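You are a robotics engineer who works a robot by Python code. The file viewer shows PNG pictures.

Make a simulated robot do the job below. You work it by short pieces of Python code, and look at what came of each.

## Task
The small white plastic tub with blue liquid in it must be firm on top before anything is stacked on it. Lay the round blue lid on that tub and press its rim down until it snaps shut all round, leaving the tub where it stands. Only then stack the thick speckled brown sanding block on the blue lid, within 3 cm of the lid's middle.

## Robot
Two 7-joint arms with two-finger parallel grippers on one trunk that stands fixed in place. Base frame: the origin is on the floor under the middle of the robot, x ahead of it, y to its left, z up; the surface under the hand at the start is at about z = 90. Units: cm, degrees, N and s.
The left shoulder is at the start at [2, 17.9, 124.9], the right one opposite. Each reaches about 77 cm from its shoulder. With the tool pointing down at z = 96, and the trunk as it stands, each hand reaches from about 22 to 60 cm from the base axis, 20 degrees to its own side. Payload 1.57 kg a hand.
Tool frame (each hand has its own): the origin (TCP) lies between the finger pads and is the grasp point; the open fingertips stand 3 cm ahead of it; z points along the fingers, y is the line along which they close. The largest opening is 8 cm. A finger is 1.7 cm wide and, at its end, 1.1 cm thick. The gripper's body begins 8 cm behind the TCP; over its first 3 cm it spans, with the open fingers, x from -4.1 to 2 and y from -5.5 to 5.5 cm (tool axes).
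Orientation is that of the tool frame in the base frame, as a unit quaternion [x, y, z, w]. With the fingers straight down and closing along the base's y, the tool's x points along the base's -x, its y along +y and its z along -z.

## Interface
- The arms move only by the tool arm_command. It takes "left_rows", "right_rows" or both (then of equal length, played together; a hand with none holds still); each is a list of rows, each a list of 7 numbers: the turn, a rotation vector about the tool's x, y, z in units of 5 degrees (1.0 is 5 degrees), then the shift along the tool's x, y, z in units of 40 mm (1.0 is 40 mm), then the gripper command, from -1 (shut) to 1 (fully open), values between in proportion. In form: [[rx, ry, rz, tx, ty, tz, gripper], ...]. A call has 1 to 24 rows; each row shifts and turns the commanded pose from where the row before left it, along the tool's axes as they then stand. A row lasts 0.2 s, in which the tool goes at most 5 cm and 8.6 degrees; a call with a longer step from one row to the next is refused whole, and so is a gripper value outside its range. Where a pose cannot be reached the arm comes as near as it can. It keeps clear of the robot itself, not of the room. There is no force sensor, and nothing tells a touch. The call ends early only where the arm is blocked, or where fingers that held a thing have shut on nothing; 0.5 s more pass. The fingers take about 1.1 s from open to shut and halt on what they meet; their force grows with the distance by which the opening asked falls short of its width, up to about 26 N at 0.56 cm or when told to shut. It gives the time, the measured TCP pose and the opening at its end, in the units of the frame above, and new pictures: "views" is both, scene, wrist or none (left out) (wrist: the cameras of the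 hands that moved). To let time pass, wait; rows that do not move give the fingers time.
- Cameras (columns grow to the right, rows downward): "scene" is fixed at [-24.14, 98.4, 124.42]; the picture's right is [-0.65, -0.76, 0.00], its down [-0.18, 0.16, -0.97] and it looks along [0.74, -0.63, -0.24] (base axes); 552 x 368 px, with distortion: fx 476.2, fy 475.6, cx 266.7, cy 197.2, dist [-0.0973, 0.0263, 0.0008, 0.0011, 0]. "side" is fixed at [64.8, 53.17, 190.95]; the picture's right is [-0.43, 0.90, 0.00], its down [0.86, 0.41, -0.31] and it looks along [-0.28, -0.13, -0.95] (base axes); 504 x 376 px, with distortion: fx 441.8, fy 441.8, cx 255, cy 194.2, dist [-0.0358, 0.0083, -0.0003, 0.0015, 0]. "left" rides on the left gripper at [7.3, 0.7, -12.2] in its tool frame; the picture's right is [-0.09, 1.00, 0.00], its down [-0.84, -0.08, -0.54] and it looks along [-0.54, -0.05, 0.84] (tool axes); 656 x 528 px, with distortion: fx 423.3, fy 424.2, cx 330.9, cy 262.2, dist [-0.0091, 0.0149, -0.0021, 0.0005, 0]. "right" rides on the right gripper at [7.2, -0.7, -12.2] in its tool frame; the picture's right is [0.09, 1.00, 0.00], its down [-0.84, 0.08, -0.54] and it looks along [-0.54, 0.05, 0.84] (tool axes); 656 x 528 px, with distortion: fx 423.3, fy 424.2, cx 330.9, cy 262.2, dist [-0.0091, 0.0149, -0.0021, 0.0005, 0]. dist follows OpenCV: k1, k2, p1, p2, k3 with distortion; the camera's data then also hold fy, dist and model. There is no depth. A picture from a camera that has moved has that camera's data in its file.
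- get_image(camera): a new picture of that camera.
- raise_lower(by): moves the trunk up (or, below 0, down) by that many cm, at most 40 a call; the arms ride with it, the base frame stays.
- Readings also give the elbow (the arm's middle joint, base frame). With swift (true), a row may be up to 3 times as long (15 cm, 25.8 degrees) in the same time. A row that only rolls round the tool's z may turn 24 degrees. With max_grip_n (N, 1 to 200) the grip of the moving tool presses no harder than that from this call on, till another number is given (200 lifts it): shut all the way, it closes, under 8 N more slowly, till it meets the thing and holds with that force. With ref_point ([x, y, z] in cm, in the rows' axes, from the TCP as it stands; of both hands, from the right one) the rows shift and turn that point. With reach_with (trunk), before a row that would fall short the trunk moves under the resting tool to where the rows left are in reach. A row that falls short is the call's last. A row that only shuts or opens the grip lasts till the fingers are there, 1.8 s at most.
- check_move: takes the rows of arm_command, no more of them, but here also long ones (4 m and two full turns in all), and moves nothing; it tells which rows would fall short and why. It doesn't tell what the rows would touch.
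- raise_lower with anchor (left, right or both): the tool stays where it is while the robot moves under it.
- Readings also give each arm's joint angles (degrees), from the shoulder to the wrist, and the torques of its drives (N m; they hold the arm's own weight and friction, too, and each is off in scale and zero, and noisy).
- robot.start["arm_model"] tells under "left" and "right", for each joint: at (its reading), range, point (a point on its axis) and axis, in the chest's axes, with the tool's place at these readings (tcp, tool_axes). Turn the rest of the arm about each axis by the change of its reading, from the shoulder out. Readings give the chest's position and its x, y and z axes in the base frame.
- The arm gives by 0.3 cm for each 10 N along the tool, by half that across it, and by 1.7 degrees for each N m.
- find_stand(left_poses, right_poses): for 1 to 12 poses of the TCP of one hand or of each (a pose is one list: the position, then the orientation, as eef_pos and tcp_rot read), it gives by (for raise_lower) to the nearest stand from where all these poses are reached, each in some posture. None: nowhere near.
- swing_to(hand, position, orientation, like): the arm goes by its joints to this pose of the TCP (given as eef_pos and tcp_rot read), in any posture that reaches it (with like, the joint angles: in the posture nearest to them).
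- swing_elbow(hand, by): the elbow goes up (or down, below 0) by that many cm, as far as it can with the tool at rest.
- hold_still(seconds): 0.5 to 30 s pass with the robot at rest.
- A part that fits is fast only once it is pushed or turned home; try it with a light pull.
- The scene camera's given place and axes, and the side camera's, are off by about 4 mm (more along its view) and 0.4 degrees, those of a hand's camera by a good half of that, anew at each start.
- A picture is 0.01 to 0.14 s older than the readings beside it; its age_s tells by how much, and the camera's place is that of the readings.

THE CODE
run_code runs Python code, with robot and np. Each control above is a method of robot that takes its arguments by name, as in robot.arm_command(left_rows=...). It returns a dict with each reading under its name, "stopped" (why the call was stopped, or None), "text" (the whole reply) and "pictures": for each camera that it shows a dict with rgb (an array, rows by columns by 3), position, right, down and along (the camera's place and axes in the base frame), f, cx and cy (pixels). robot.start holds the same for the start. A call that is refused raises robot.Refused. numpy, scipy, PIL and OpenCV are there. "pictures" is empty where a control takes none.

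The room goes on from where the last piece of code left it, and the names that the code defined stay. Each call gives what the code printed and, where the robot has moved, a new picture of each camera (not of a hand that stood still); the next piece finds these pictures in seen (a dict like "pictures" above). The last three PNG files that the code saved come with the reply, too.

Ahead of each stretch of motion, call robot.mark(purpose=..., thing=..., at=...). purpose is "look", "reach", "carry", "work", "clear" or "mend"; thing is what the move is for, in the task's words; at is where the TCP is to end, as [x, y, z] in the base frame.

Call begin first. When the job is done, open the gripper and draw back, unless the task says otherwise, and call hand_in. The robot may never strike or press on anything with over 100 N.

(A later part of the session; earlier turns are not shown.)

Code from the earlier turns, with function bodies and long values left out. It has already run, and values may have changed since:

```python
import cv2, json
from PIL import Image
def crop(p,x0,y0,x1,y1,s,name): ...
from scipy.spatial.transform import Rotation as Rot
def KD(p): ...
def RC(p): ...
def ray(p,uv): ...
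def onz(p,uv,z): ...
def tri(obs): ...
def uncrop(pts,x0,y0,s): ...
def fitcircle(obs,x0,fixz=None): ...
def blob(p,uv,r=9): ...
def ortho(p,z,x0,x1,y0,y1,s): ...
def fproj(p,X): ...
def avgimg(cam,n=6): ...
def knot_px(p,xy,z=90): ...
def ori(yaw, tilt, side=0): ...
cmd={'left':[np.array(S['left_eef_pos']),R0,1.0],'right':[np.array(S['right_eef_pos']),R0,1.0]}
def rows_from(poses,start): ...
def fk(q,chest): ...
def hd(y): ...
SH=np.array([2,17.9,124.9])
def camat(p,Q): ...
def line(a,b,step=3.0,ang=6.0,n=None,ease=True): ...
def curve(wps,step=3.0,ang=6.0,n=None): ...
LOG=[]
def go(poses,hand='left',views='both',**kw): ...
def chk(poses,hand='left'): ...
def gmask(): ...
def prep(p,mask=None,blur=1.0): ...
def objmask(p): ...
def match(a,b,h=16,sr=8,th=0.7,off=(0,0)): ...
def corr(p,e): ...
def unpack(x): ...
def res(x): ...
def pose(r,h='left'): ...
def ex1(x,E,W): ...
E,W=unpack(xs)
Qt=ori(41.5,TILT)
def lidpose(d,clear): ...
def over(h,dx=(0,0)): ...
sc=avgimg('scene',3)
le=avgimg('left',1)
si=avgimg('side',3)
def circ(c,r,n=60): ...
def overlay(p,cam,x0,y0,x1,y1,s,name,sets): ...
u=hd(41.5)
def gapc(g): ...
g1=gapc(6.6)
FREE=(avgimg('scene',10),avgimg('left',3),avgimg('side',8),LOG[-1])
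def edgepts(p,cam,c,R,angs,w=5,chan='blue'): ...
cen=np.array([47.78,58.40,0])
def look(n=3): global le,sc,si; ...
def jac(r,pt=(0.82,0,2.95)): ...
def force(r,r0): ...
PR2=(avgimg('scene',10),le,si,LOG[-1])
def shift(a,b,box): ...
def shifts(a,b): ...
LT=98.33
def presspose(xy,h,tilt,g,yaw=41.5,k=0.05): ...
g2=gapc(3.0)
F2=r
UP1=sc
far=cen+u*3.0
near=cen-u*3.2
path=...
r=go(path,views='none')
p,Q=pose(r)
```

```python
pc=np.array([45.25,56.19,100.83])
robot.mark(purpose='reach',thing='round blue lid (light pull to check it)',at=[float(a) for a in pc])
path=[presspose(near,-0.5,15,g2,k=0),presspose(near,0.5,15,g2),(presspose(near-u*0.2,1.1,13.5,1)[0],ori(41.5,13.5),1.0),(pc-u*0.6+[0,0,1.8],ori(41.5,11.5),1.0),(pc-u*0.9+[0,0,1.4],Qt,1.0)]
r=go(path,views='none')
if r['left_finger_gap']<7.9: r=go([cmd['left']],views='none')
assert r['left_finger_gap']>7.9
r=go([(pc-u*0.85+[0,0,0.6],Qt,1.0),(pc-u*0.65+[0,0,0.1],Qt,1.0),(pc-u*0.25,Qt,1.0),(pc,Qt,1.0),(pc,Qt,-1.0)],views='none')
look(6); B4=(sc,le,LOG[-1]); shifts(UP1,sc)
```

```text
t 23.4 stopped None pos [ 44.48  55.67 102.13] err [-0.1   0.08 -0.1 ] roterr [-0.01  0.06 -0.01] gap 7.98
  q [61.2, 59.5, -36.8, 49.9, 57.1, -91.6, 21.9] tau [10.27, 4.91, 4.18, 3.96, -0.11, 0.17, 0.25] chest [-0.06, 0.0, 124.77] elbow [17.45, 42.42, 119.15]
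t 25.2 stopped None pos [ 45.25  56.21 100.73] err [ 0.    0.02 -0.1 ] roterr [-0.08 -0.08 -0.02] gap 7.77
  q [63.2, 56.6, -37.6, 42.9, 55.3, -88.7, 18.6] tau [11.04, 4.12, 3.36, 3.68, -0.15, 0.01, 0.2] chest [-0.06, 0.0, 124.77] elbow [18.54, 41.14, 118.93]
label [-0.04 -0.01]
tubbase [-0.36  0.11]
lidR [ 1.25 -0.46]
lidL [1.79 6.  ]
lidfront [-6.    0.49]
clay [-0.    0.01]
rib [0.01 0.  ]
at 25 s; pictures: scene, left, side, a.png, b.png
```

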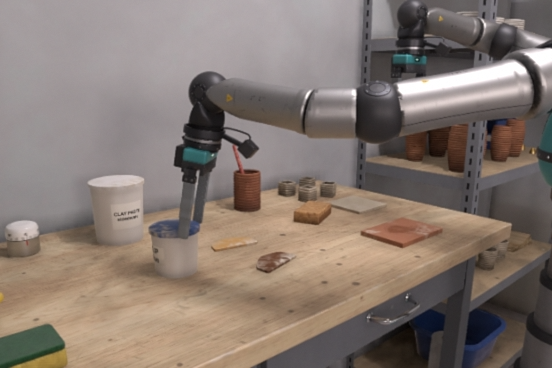

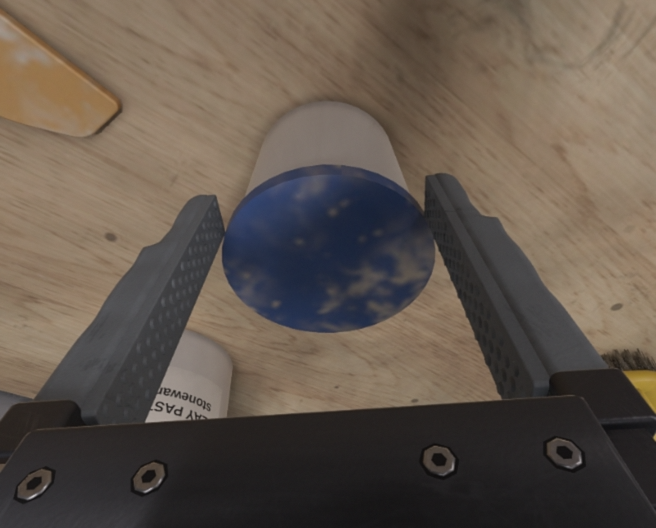

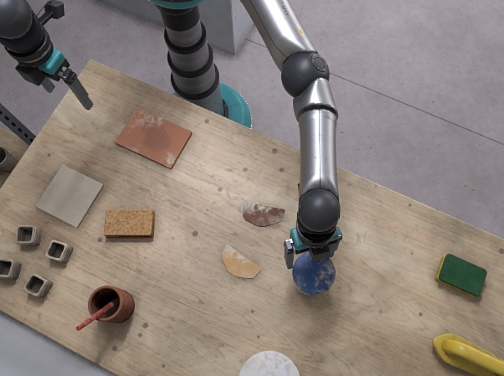

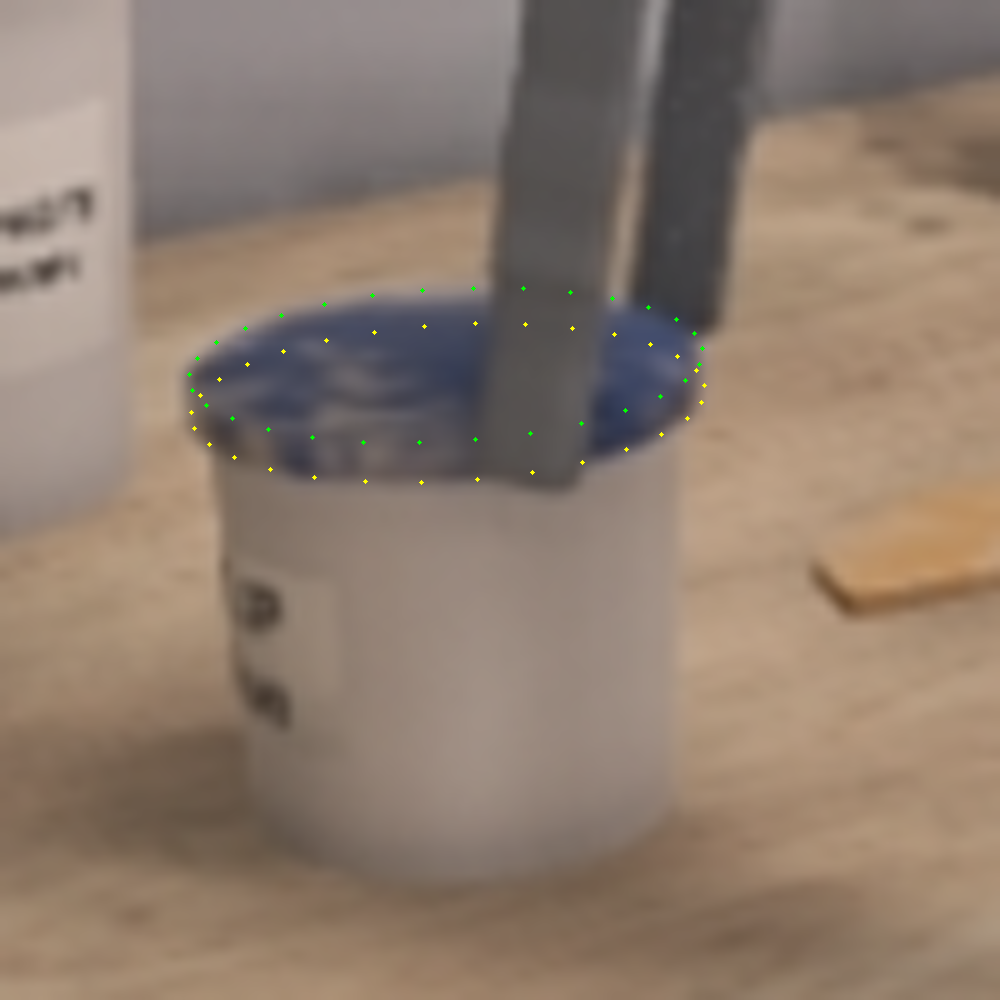

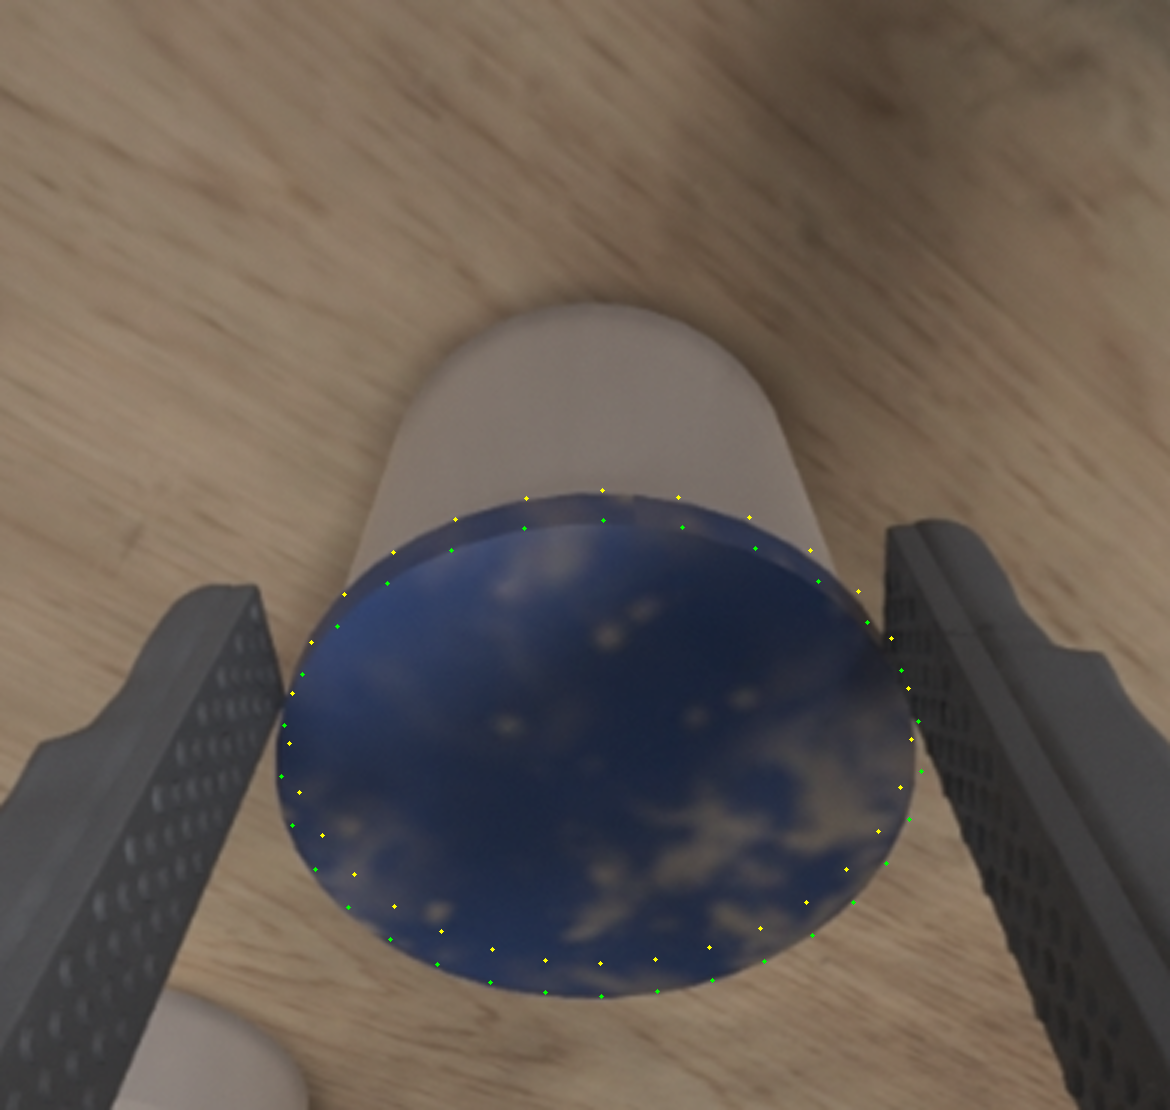

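```python
robot.mark(purpose='work',thing='round blue lid (light pull to check it)',at=[float(a) for a in pc+[0,0,0.5]])
r=go([(pc+[0,0,0.25],Qt,-1.0),(pc+[0,0,0.5],Qt,-1.0)],views='none'); force(r,B4[2])
look(6); shifts(B4[0],sc)
ims=[cv2.resize(p['rgb'][205:285,140:210],None,fx=9,fy=9,interpolation=cv2.INTER_CUBIC) for p in(B4[0],sc)]
Image.fromarray(np.hstack(ims)).save('a.png')
```

```text
t 25.9 stopped None pos [ 45.15  56.25 101.16] err [-0.1   0.06 -0.17] roterr [-0.12  0.02 -0.02] gap 7.77
  q [63.6, 56.6, -37.6, 43.0, 55.2, -89.3, 18.5] tau [11.89, 4.86, 3.72, 4.21, -0.18, 0.04, 0.19] chest [-0.04, 0.01, 124.77] elbow [18.67, 41.49, 119.3]
F [-0.46  0.12  2.55] resid [ 0.12 -0.09  0.01 -0.23 -0.06 -0.04  0.01]
label [ 1.16 -0.34]
tubbase [ 0.08 -0.24]
lidR [-0.17 -2.3 ]
lidL [0.16 0.06]
lidfront [ 0.25 -1.76]
clay [-0. -0.]
rib [-0.  0.]
at 26 s; pictures: scene, left, side, b.png, a.png
```

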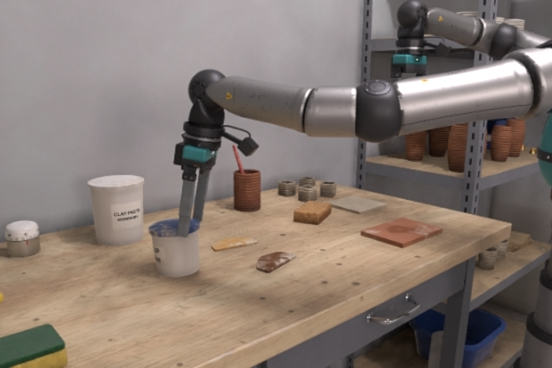

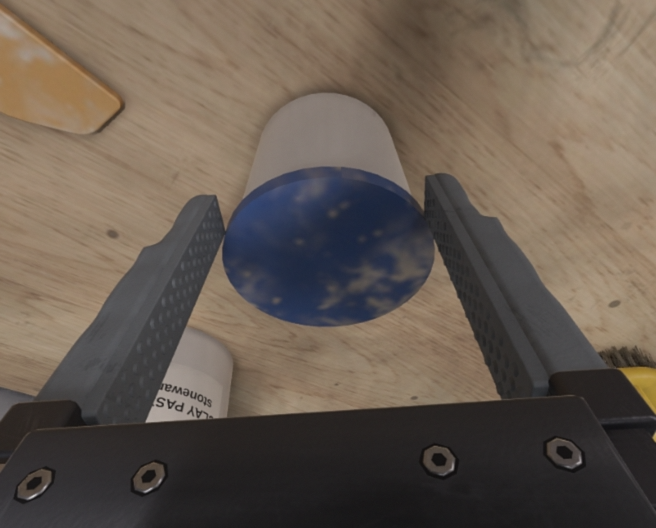

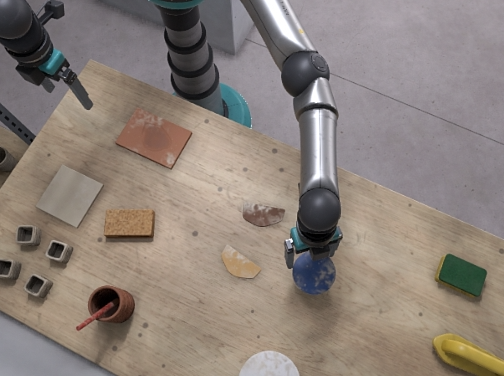

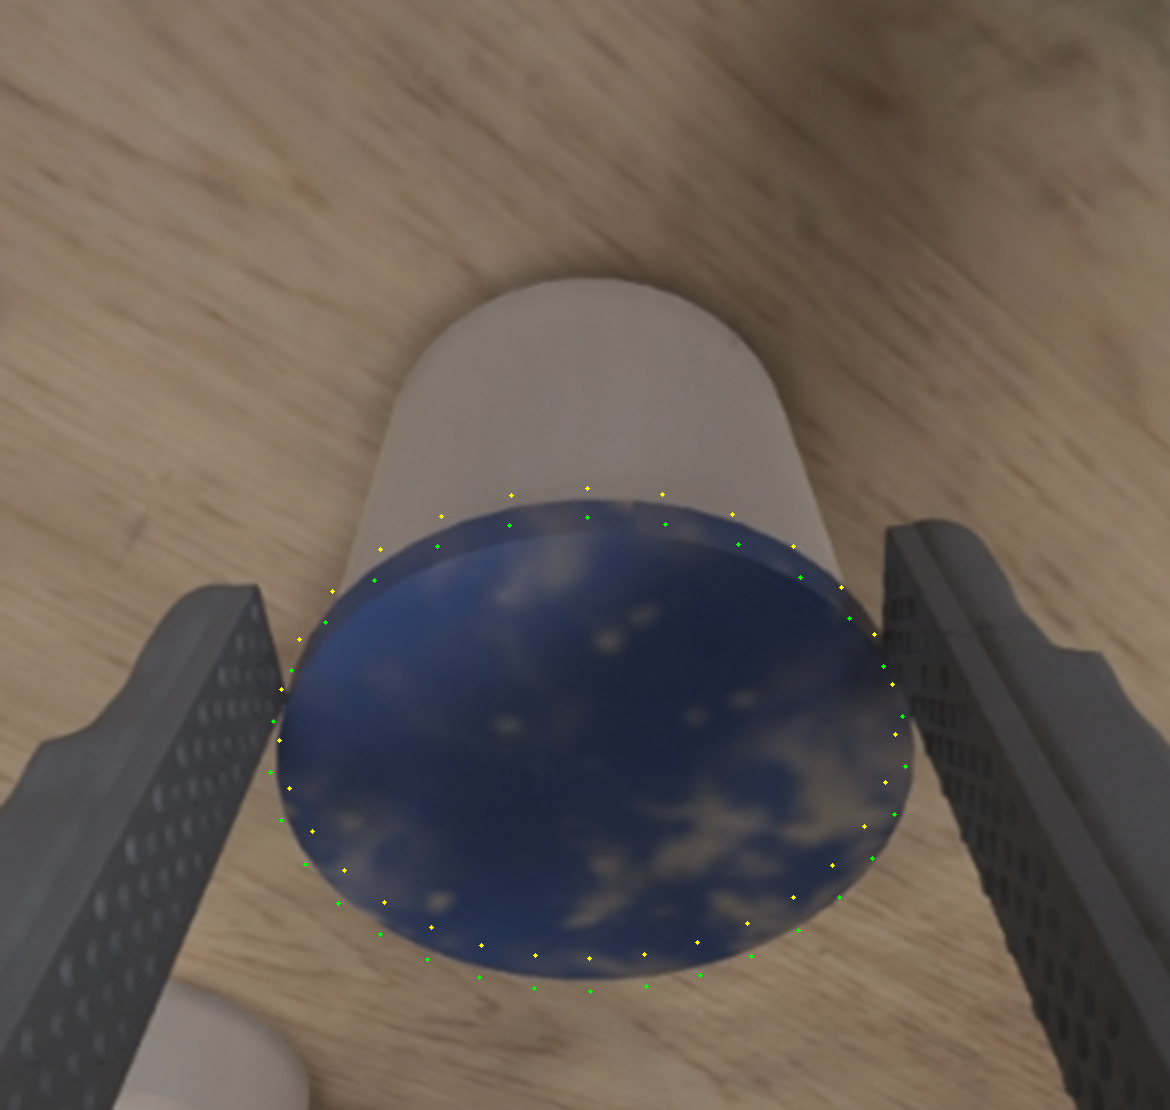

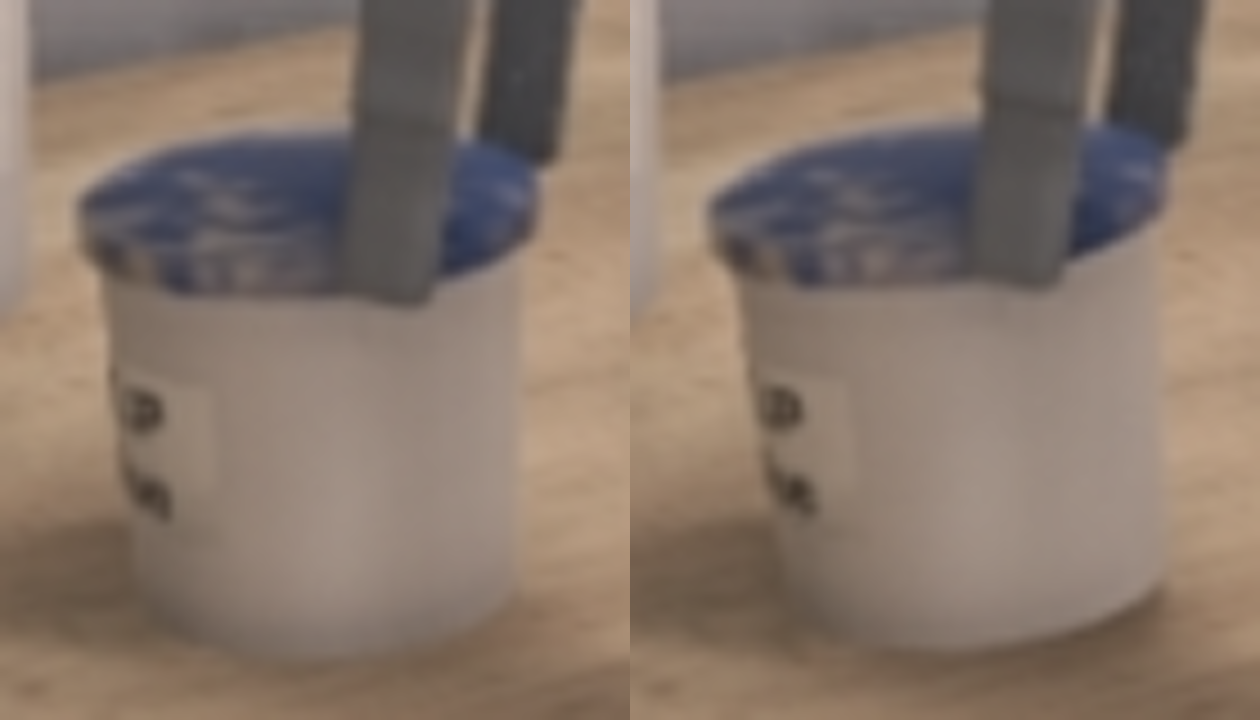

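```python
bs=uncrop([(432,597),(665,597),(655,724),(421,724)],20,90,5)
bc=uncrop([(368,205),(297,260),(145,250),(228,187)],270,170,6)
br=uncrop([(178,440),(848,240),(0,0),(272,729)],380,170,6)
BC=[]
for i in range(4):
    ob=[(W['side'],bs[i]),(W['scene'],bc[i])]+([(W['R0'],br[i])] if i!=2 else [])
    X,e=tri(ob);print(X,e);BC.append(X)
BC=np.array(BC);bcen=BC.mean(0);lg=(BC[1]-BC[0]+BC[2]-BC[3])/2;sh=(BC[3]-BC[0]+BC[2]-BC[1])/2
print(bcen,np.linalg.norm(lg),np.linalg.norm(sh),np.degrees(np.arctan2(lg[1],lg[0])),np.degrees(np.arctan2(sh[1],sh[0])))
print('pot',tri([(W['side'],(105,305)),(W['scene'],(247,172))]),'stick',tri([(W['side'],(77,328)),(W['scene'],(234,146))]))
print('clay',tri([(W['side'],(270,381)),(W['scene'],(116,181))]))
```

```text
[54.27  9.7  92.59] [array([0.2, 0. ]), array([0.3, 0.1]), array([-0. ,  0.9])]
[49.48 19.45 92.99] [array([-0.3, -0.8]), array([-0.5,  0.4]), array([0.3, 0.7])]
[55.02 22.12 92.79] [array([0. , 0.1]), array([ 0.1, -0. ])]
[59.79 12.5  92.81] [array([-0.1,  0.5]), array([ 0.4, -0.1]), array([ 0.5, -0.2])]
[54.64 15.94 92.79] 10.803759053360295 6.168063307674675 116.25817335036446 26.37001715504883
pot (array([72.27, 22.98, 99.74]), [array([-0.6, -1.2]), array([-1. ,  0.2])]) stick (array([ 77.77,  22.7 , 105.99]), [array([-0.1, -0.1]), array([-0.1,  0. ])])
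clay (array([ 70.6 ,  59.05, 102.79]), [array([0.2, 0.2]), array([0.2, 0. ])])
at 26 s; pictures: none, as the robot has not moved
```

```python
pd_=pc-u*0.25-[0,0,0.03]
robot.mark(purpose='clear',thing='round blue lid',at=[float(a) for a in pd_-u*0.9+[0,0,2]])
r=go([(pc-u*0.12+[0,0,0.22],Qt,-1.0),(pd_,Qt,-1.0),(pd_,Qt,-1.0),(pd_,Qt,1.0),(pd_-u*0.55+[0,0,0.3],Qt,1.0),(pd_-u*0.9+[0,0,2.0],Qt,1.0)],views='none')
look(5); shifts(B4[0],sc)
BT=19
Qb=ori(-63.7,BT); Qp=ori(33,BT)
gp=np.array([54.64,15.94,91.65])       # middle of the pads' contact
pb=gp-Qb.apply([0,0,1.9]); print(pb,pb+Qb.apply([.85,0,3]))
preb=(pb+[0,0,5.5]-hd(-63.7)*1.5,Qb,1.0)
pathb=curve([cmd['left'],(np.array([44.8,51.5,105.3]),ori(30,11),1.0),(np.array([49,36,105]),ori(-15,15),1.0),preb],step=3.6,ang=7.2)
pp=np.array([47.55,58.3,91.65+98.33-90.06])-Qp.apply([0,0,1.9])
print(len(pathb),chk(pathb+[(pb,Qb,1),(pb+[0,0,8],Qb,1),([49,40,106],ori(-10,BT),1),(pp+[0,0,3],Qp,1),(pp,Qp,1)]))
print(np.array([[np.linalg.norm(x[:3])*5,np.linalg.norm(x[3:6])*4] for x in rows_from(pathb,cmd['left'])]).max(0))
```

```text
t 27.5 stopped None pos [ 44.24  55.5  102.71] err [-0.15  0.07 -0.09] roterr [-0.08 -0.08 -0.02] gap 8.0
  q [60.8, 60.1, -36.0, 51.7, 57.1, -92.7, 22.7] tau [10.26, 4.33, 4.09, 3.38, -0.1, -0.01, 0.14] chest [-0.07, 0.0, 124.77] elbow [16.96, 42.41, 119.24]
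label [0.98 0.09]
tubbase [0.11 0.21]
lidR [-0.39  1.52]
lidL [0.93 0.01]
lidfront [-4.16 -0.23]
clay [-0.    0.01]
rib [-0.01 -0.  ]
[54.37 16.49 93.45] [54.44 16.34 90.33]
19 every row is in reach
[6.94 2.58]
at 28 s; pictures: scene, left, side, a.png, b.png
```

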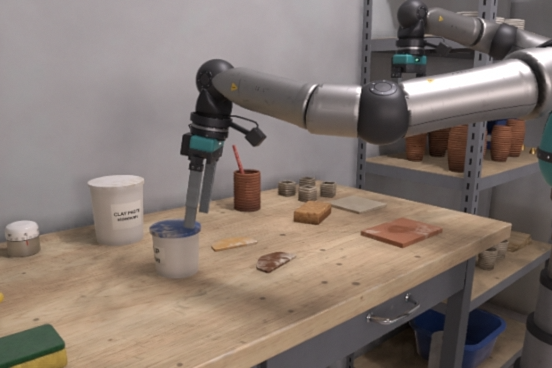

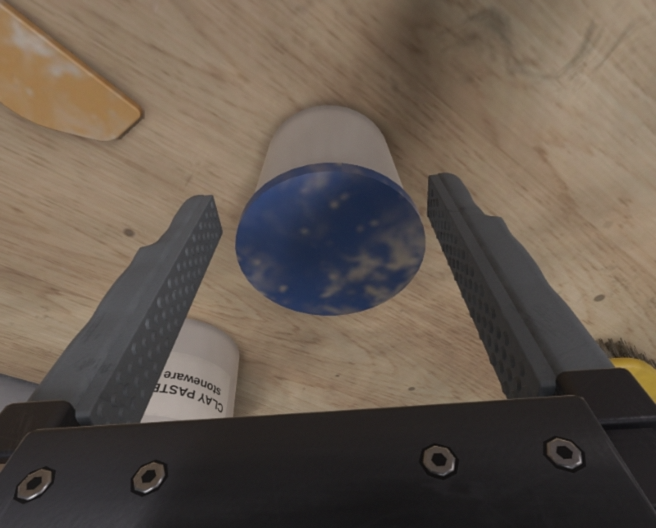

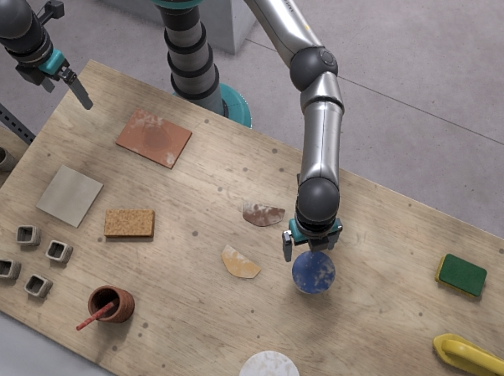

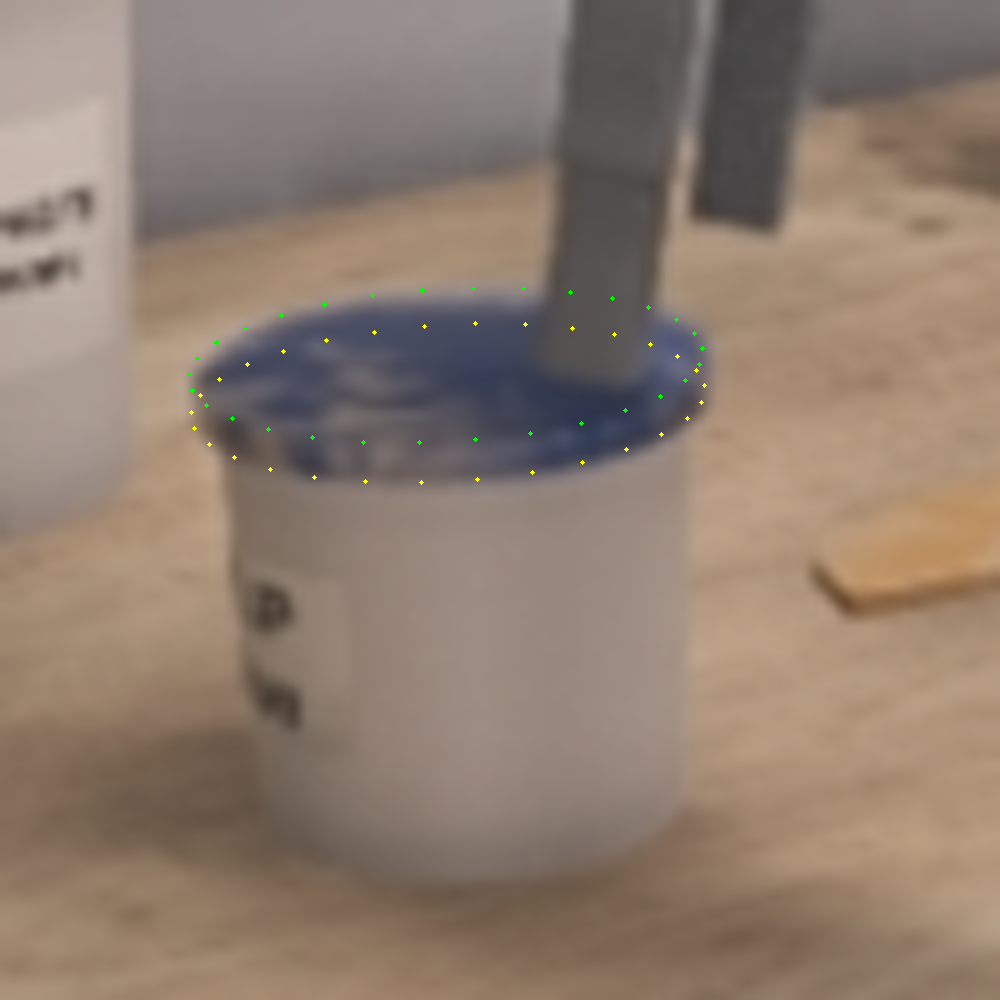

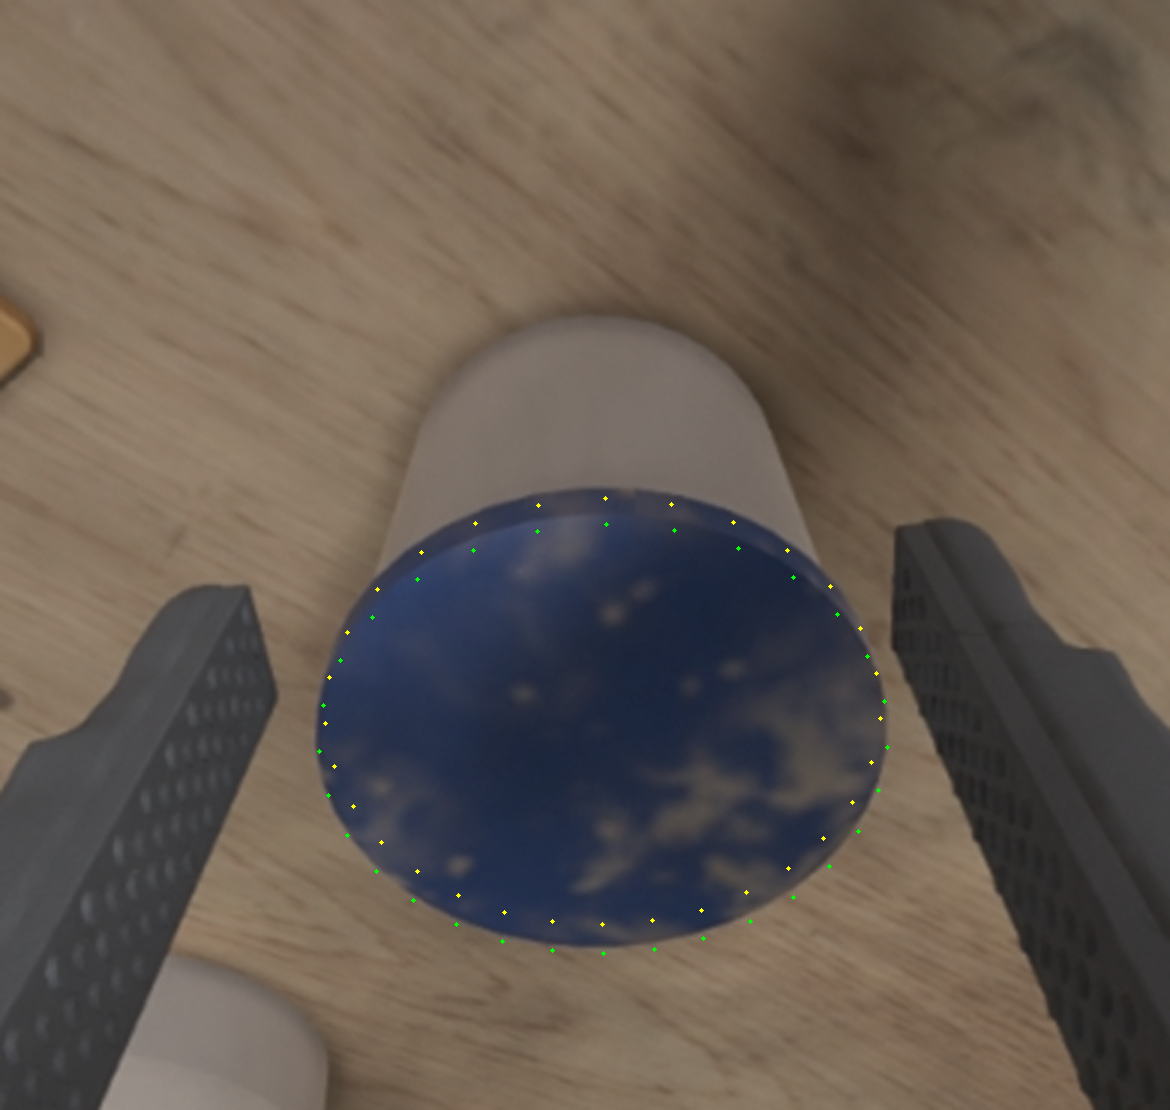

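```python
SHUT=(sc,le,si,LOG[-1])
robot.mark(purpose='reach',thing='sanding block',at=[float(a) for a in pb])
r=go(pathb,views='none',max_grip_n=15)
le=avgimg('left',1)
edges=np.concatenate([np.linspace(BC[i],BC[(i+1)%4],12) for i in range(4)]);edges[:,2]=92.8
fp=np.concatenate([pb+Qb.apply([[x,s*4.1,3] for x in np.linspace(-.85,.85,5)]) for s in(-1,1)]);fp[:,2]=92.8
overlay(le,corr(le,E['L']),130,0,520,370,3,'a.png',[(edges,(0,255,0)),(fp,(255,0,0))])
```

```text
t 31.7 stopped None pos [53.49 17.65 98.96] err [-0.21 -0.19  0.01] roterr [0.08 0.12 0.05] gap 8.0
  q [60.6, 33.2, -47.1, 69.4, 69.7, -88.5, -39.3] tau [14.12, 0.32, 4.16, 3.58, 0.08, 0.04, 0.15] chest [-0.05, -0.01, 124.76] elbow [25.05, 32.05, 114.12]
at 32 s; pictures: scene, left, side, a.png
```

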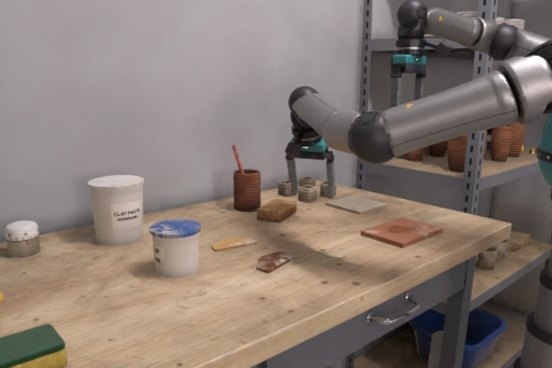

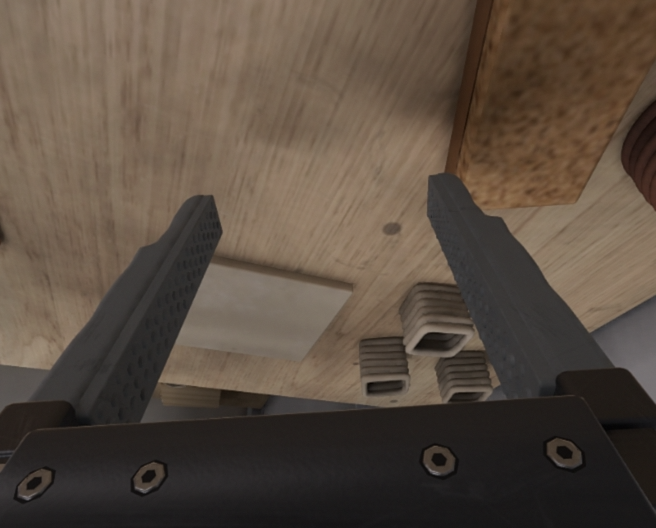

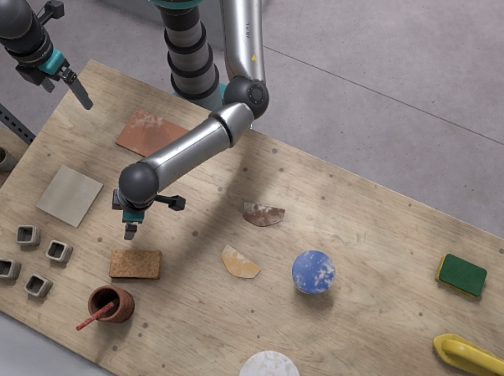

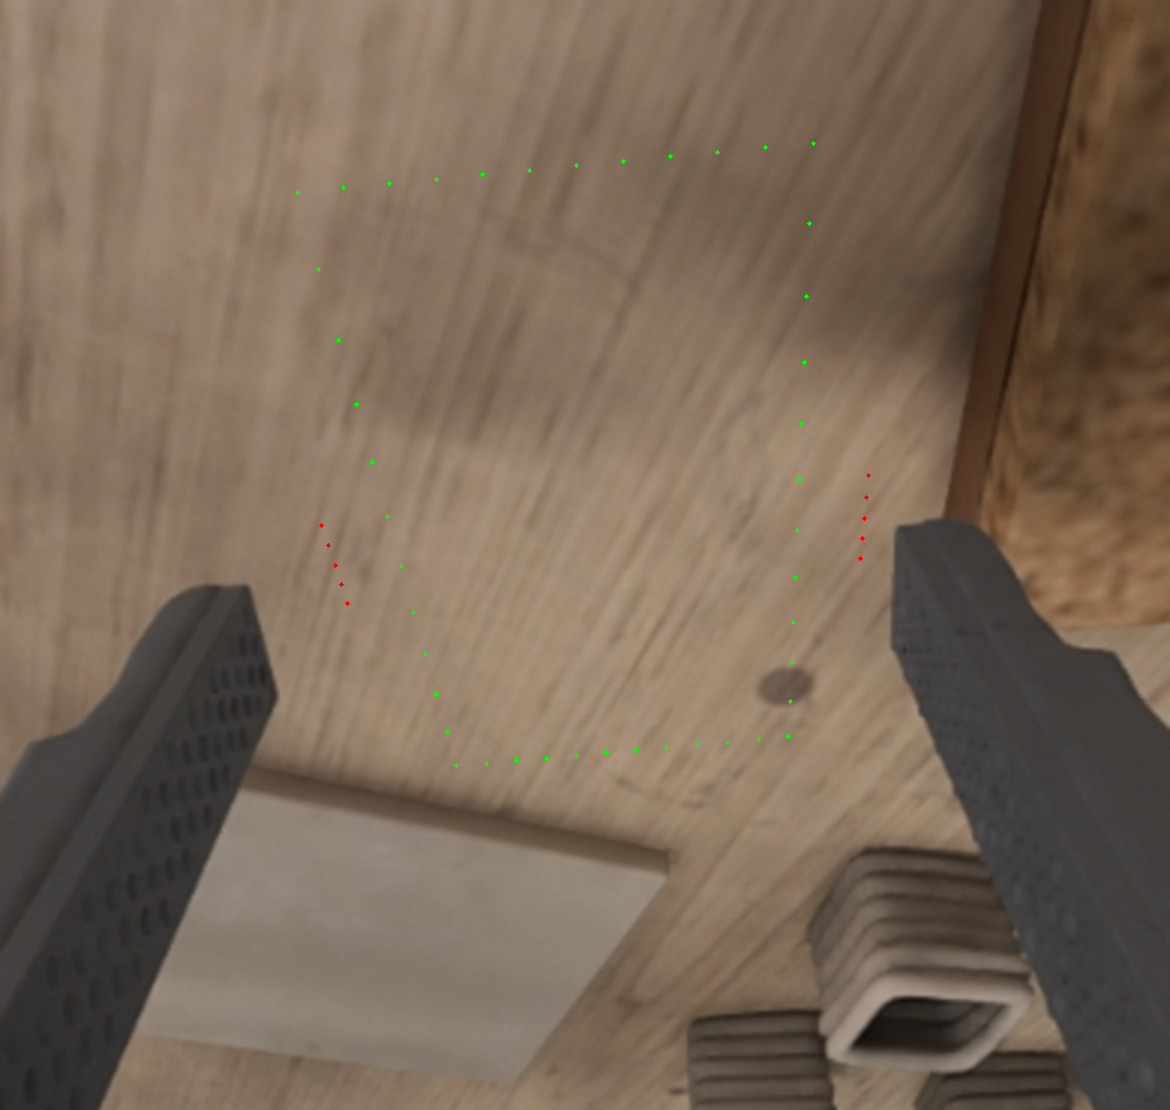

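```python
si=avgimg('side',5);sc=avgimg('scene',5);le=avgimg('left',2);ri=avgimg('right',2)
print('block since last picture',shift(seen['side'],si,(108,246,164,282)))
print('lowest planned tip z',min((p+Q.apply([.85,0,3]))[2] for p,Q,g in pathb))
ims=[cv2.resize(p['rgb'][150:345,0:200],None,fx=3.5,fy=3.5,interpolation=cv2.INTER_CUBIC) for p in(SHUT[2],si)]
Image.fromarray(np.hstack(ims)).save('a.png')
crop(si,70,230,190,340,8,'b.png');crop(sc,220,135,350,235,8,'c.png')
```

```text
block since last picture [0. 0.]
lowest planned tip z 95.83319663555217
at 32 s; pictures: a.png, b.png, c.png
```

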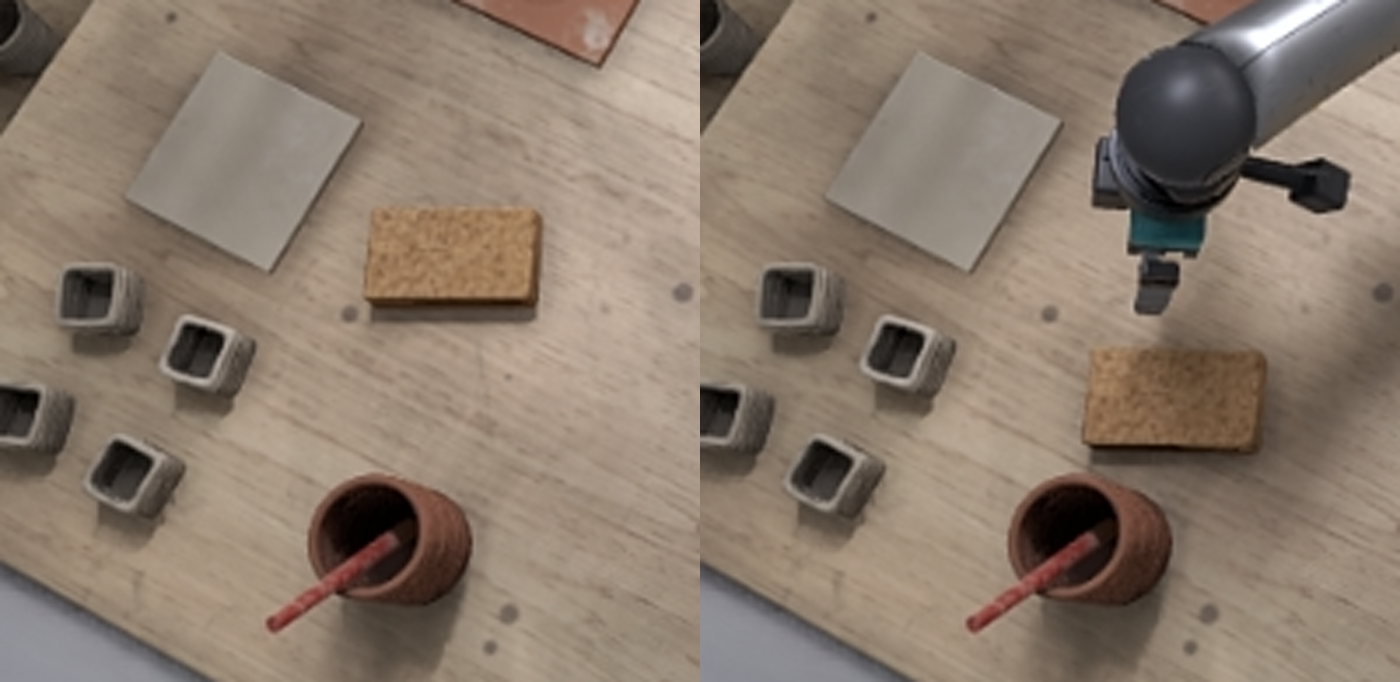

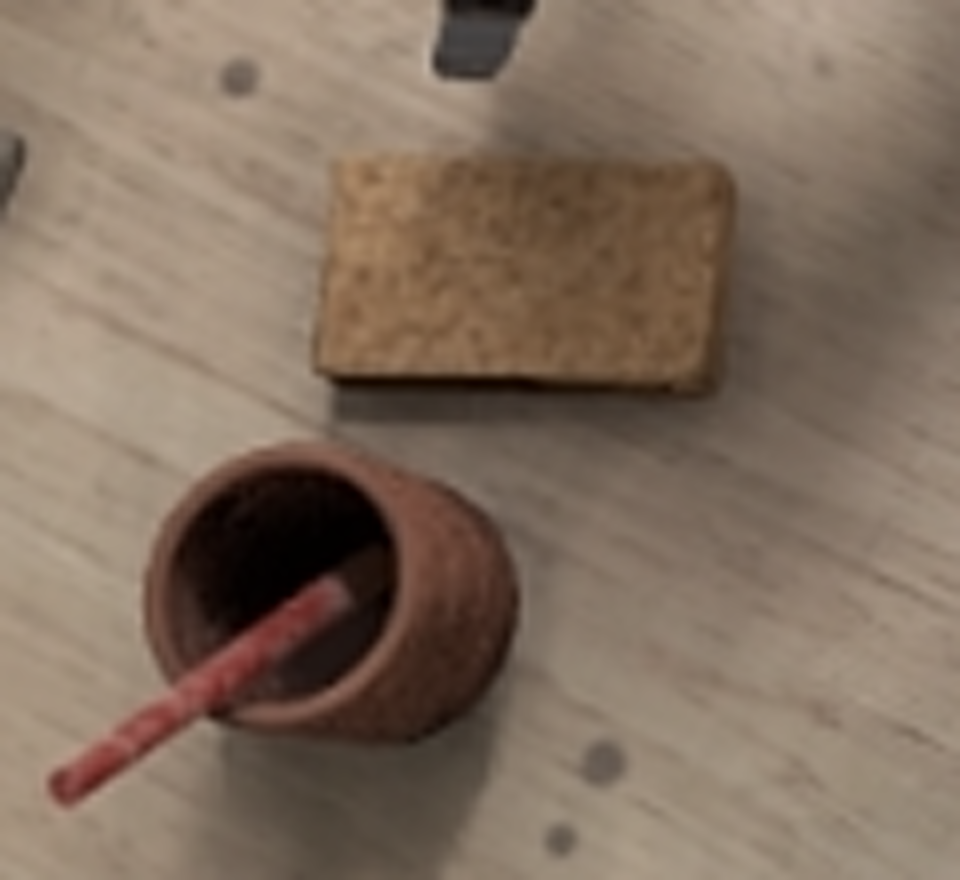

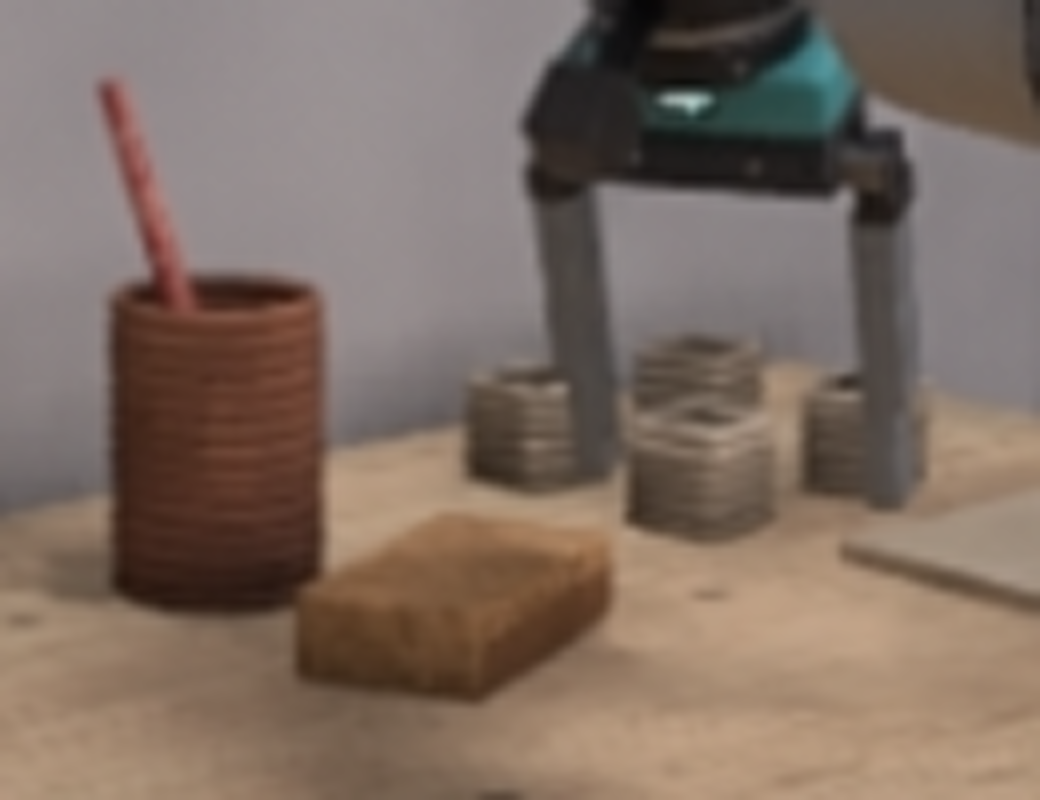

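```python
bs=uncrop([(333,153),(722,160),(703,380),(313,373)],70,230,8)
bc=uncrop([(610,535),(480,612),(297,597),(443,514)],220,135,8)
BC=[]
for i in range(4):
    X,e=tri([(W['side'],bs[i]),(W['scene'],bc[i])]);print(X,e,onz(W['side'],bs[i],92.8));BC.append(onz(W['side'],bs[i],92.8)[0])
print('hand cam far corner',onz(corr(le,E['L']),(577,203),92.8))
BC=np.array(BC);bcen=BC.mean(0);lg=(BC[1]-BC[0]+BC[2]-BC[3])/2;sh=(BC[3]-BC[0]+BC[2]-BC[1])/2
print(bcen,np.linalg.norm(lg),np.linalg.norm(sh),np.degrees(np.arctan2(lg[1],lg[0])),np.degrees(np.arctan2(sh[1],sh[0])))
pf=fitcircle([(W['side'],uncrop([(143,600),(185,495),(290,440),(385,480),(428,585),(380,690),(280,730),(180,690)],70,230,8)),(W['scene'],uncrop([(112,298),(215,273),(324,293),(215,322)],220,135,8))],[72,23,100,3.8]);print(pf)
pot=pf[0]
BY=np.degrees(np.arctan2(lg[1],lg[0]))-180
print('pot rel: along',(pot[:3]-bcen)@hd(BY),'across',(pot[:3]-bcen)@hd(BY+90))
gp=np.r_[bcen[:2],91.65]
for tilt in(15,19,25,30):
  for side in(0,4,8,12):
    Q=Rot.from_rotvec(hd(BY)*np.radians(side))*ori(BY,tilt); p=gp-Q.apply([0,0,1.9]); w=p+Q.apply([0,0,-21])
    print(tilt,side,w,np.linalg.norm(w-SH).round(1),np.linalg.norm((w-SH)[:2]).round(1))
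```

```text
[61.61 15.44 92.66] [array([-0.4, -1. ]), array([-0.9,  0.3])] [[61.77 15.7  92.8 ]]
[56.92 25.45 92.93] [array([-0.7, -1.4]), array([-1.5,  0.4])] [[57.13 25.72 92.8 ]]
[62.51 27.9  92.64] [array([-0.8, -1.5]), array([-1.5,  0.3])] [[62.73 28.26 92.8 ]]
[67.06 18.01 92.67] [array([-0.8, -1.7]), array([-1.5,  0.4])] [[67.3  18.41 92.8 ]]
hand cam far corner [[67.1  18.45 92.8 ]]
[62.23 22.02 92.8 ] 10.946818976528206 6.151701047523036 114.88560320133406 25.25880484898541
(array([ 71.98,  23.1 , 100.01,   3.57]), np.float64(0.3575706265020627))
pot rel: along 3.12445263883803 across 9.292072236376717
15 0 [ 59.74  27.4  113.77] 59.6 58.5
15 4 [ 58.34  26.75 113.72] 58.1 57.0
15 8 [ 56.95  26.1  113.55] 56.7 55.6
15 12 [ 55.57  25.46 113.29] 55.3 54.1
19 0 [ 59.1   28.79 113.3 ] 59.3 58.1
19 4 [ 57.73  28.15 113.25] 57.8 56.7
19 8 [ 56.36  27.52 113.09] 56.5 55.2
19 12 [ 55.01  26.89 112.83] 55.1 53.8
25 0 [ 58.16  30.8  112.4 ] 59.0 57.6
25 4 [ 56.85  30.19 112.35] 57.6 56.2
25 8 [ 55.54  29.59 112.2 ] 56.3 54.8
25 12 [ 54.25  28.99 111.95] 55.0 53.4
30 0 [ 57.41  32.41 111.48] 58.8 57.3
30 4 [ 56.16  31.83 111.43] 57.5 55.9
30 8 [ 54.91  31.25 111.29] 56.2 54.6
30 12 [ 53.67  30.67 111.05] 55.0 53.2
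at 32 s; pictures: none, as the robot has not moved
```

```python
ch=corr(le,E['L']);a_=hd(BY);c_=hd(BY+90)
print('near bottom edge across',(onz(ch,uncrop([(1040,0),(945,515)],130,0,3),90.06)-bcen)@c_)
print('far top edge across',(onz(ch,[(655,60),(577,203)],92.75)-bcen)@c_,'end along',(onz(ch,[(490,208.5),(577,203)],92.75)-bcen)@a_)
bc2=bcen-c_*0.15
BT,BS=15,9
Qb=Rot.from_rotvec(a_*np.radians(BS))*ori(BY,BT)
gp=np.r_[bc2[:2],92.0]-a_*0.8-c_*0.25
pb=gp-Qb.apply([0,0,2.2]); pb[2]+=90.06+0.33-(pb+Qb.apply([.85,-5.1,3]))[2]
print('pb',pb,'wrist dist',np.linalg.norm(pb+Qb.apply([0,0,-21])-[1.95,17.9,124.76]))
for pt in([.85,-5.1,3],[.85,-4.1,3],[-.85,-4.1,3],[.85,4.1,3],[-.85,4.1,3],[0,4.1,2],[-.85,5.2,3]):
    X=pb+Qb.apply(pt);print(pt,'across',((X-bc2)@c_).round(2),'along',((X-bc2)@a_).round(2),'z',X[2].round(2))
wps=[cmd['left'],(pb+[0,0,4.6]-c_*1.6-a_*0.6,Qb,1.0),(pb+[0,0,2.9]-c_*0.1-a_*0.3,Qb,1.0)]
path1=curve(wps,step=2.4)
hand=np.array([[x,y,z] for x in(-.85,.85) for y,z in((5.2,3),(5.2,0),(5.6,0),(5.6,-3),(5.6,-6),(5.8,-8))]+[[x,5.8,z] for x in(-4.1,0,2) for z in(-8,-11)])
for p,Q,g in path1+[(pb,Qb,1)]:
    X=p+Q.apply(hand); d=np.hypot(np.clip(np.linalg.norm(X[:,:2]-pot[:2],axis=1)-3.7,0,None),np.clip(X[:,2]-100,0,None)); print(p,'pot clearance',d.min().round(2),'low tip',(p+Q.apply([.85,-5.1,3]))[2].round(2))
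Qp=Rot.from_euler('z',80,degrees=True)*Qb
pp=np.array([47.62,58.31,98.33])+(Qp*Qb.inv()).apply(pb-np.r_[bc2[:2],90.06])
print(chk(path1+[(pb,Qb,1),(pb+[-1.5,1,6],Qb,1),([53,40,106],Rot.from_euler('z',40,degrees=True)*Qb,1),(pp+[0,0,3],Qp,1),(pp,Qp,1)]),np.linalg.norm(pp+Qp.apply([0,0,-21])-SH))
```

```text
near bottom edge across [-3.24 -3.21]
far top edge across [2.94 2.95] end along [5.31 5.34]
pb [60.99 22.96 94.27] wrist dist 55.55967010240526
[0.85, -5.1, 3] across -5.13 along -1.41 z 90.39
[0.85, -4.1, 3] across -4.14 along -1.41 z 90.55
[-0.85, -4.1, 3] across -4.21 along 0.23 z 90.98
[0.85, 4.1, 3] across 3.95 along -1.41 z 91.83
[-0.85, 4.1, 3] across 3.89 along 0.23 z 92.26
[0, 4.1, 2] across 3.77 along -0.85 z 93.0
[-0.85, 5.2, 3] across 4.97 along 0.23 z 92.44
[54.65 19.02 98.95] pot clearance 8.48 low tip 95.7
[55.98 20.49 98.94] pot clearance 6.89 low tip 95.52
[57.46 21.81 98.92] pot clearance 5.2 low tip 95.29
[58.87 22.66 98.88] pot clearance 3.73 low tip 95.06
[60.03 23.06 98.3 ] pot clearance 2.6 low tip 94.42
[60.78 23.19 97.17] pot clearance 1.88 low tip 93.29
[60.99 22.96 94.27] pot clearance 1.63 low tip 90.39
every row is in reach 53.22941938795874
at 32 s; pictures: scene, side
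```

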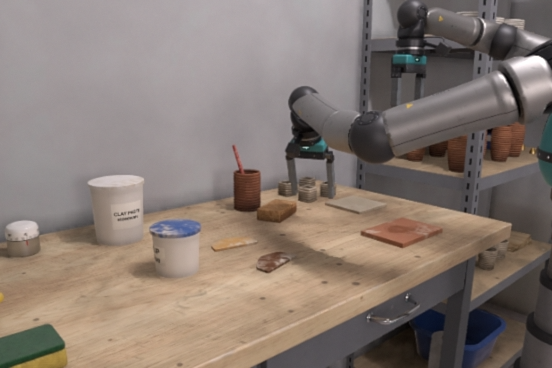

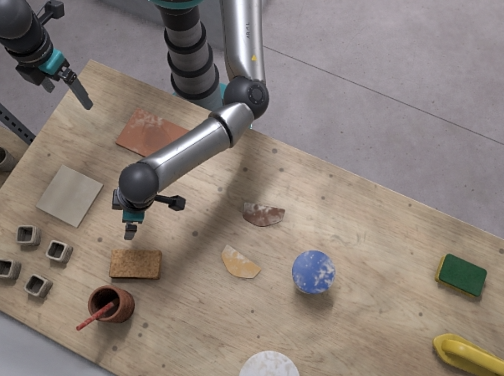

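```python
robot.mark(purpose='reach',thing='sanding block',at=[float(a) for a in pb])
r=go(path1,views='none')
le=avgimg('left',1);sc=avgimg('scene',2)
BC2=BC-c_*0.15
edges=np.concatenate([np.linspace(BC2[i],BC2[(i+1)%4],12) for i in range(4)])
fp=np.concatenate([pb+Qb.apply([[x,s*4.1,3] for x in np.linspace(-.85,.85,5)]) for s in(-1,1)])
overlay(le,corr(le,E['L']),130,0,600,370,3,'a.png',[(edges,(0,255,0)),(fp,(255,0,0))])
crop(sc,220,135,350,235,8,'c.png')
```

```text
t 33.3 stopped None pos [60.77 23.27 97.02] err [-0.01  0.08 -0.15] roterr [0.19 0.22 0.08] gap 8.0
  q [70.1, 23.5, -50.1, 37.6, 62.4, -78.2, -60.3] tau [15.59, 0.01, 2.85, 4.29, -0.13, 0.25, 0.22] chest [-0.05, -0.01, 124.76] elbow [28.86, 27.8, 117.55]
at 33 s; pictures: scene, left, side, a.png, c.png
```

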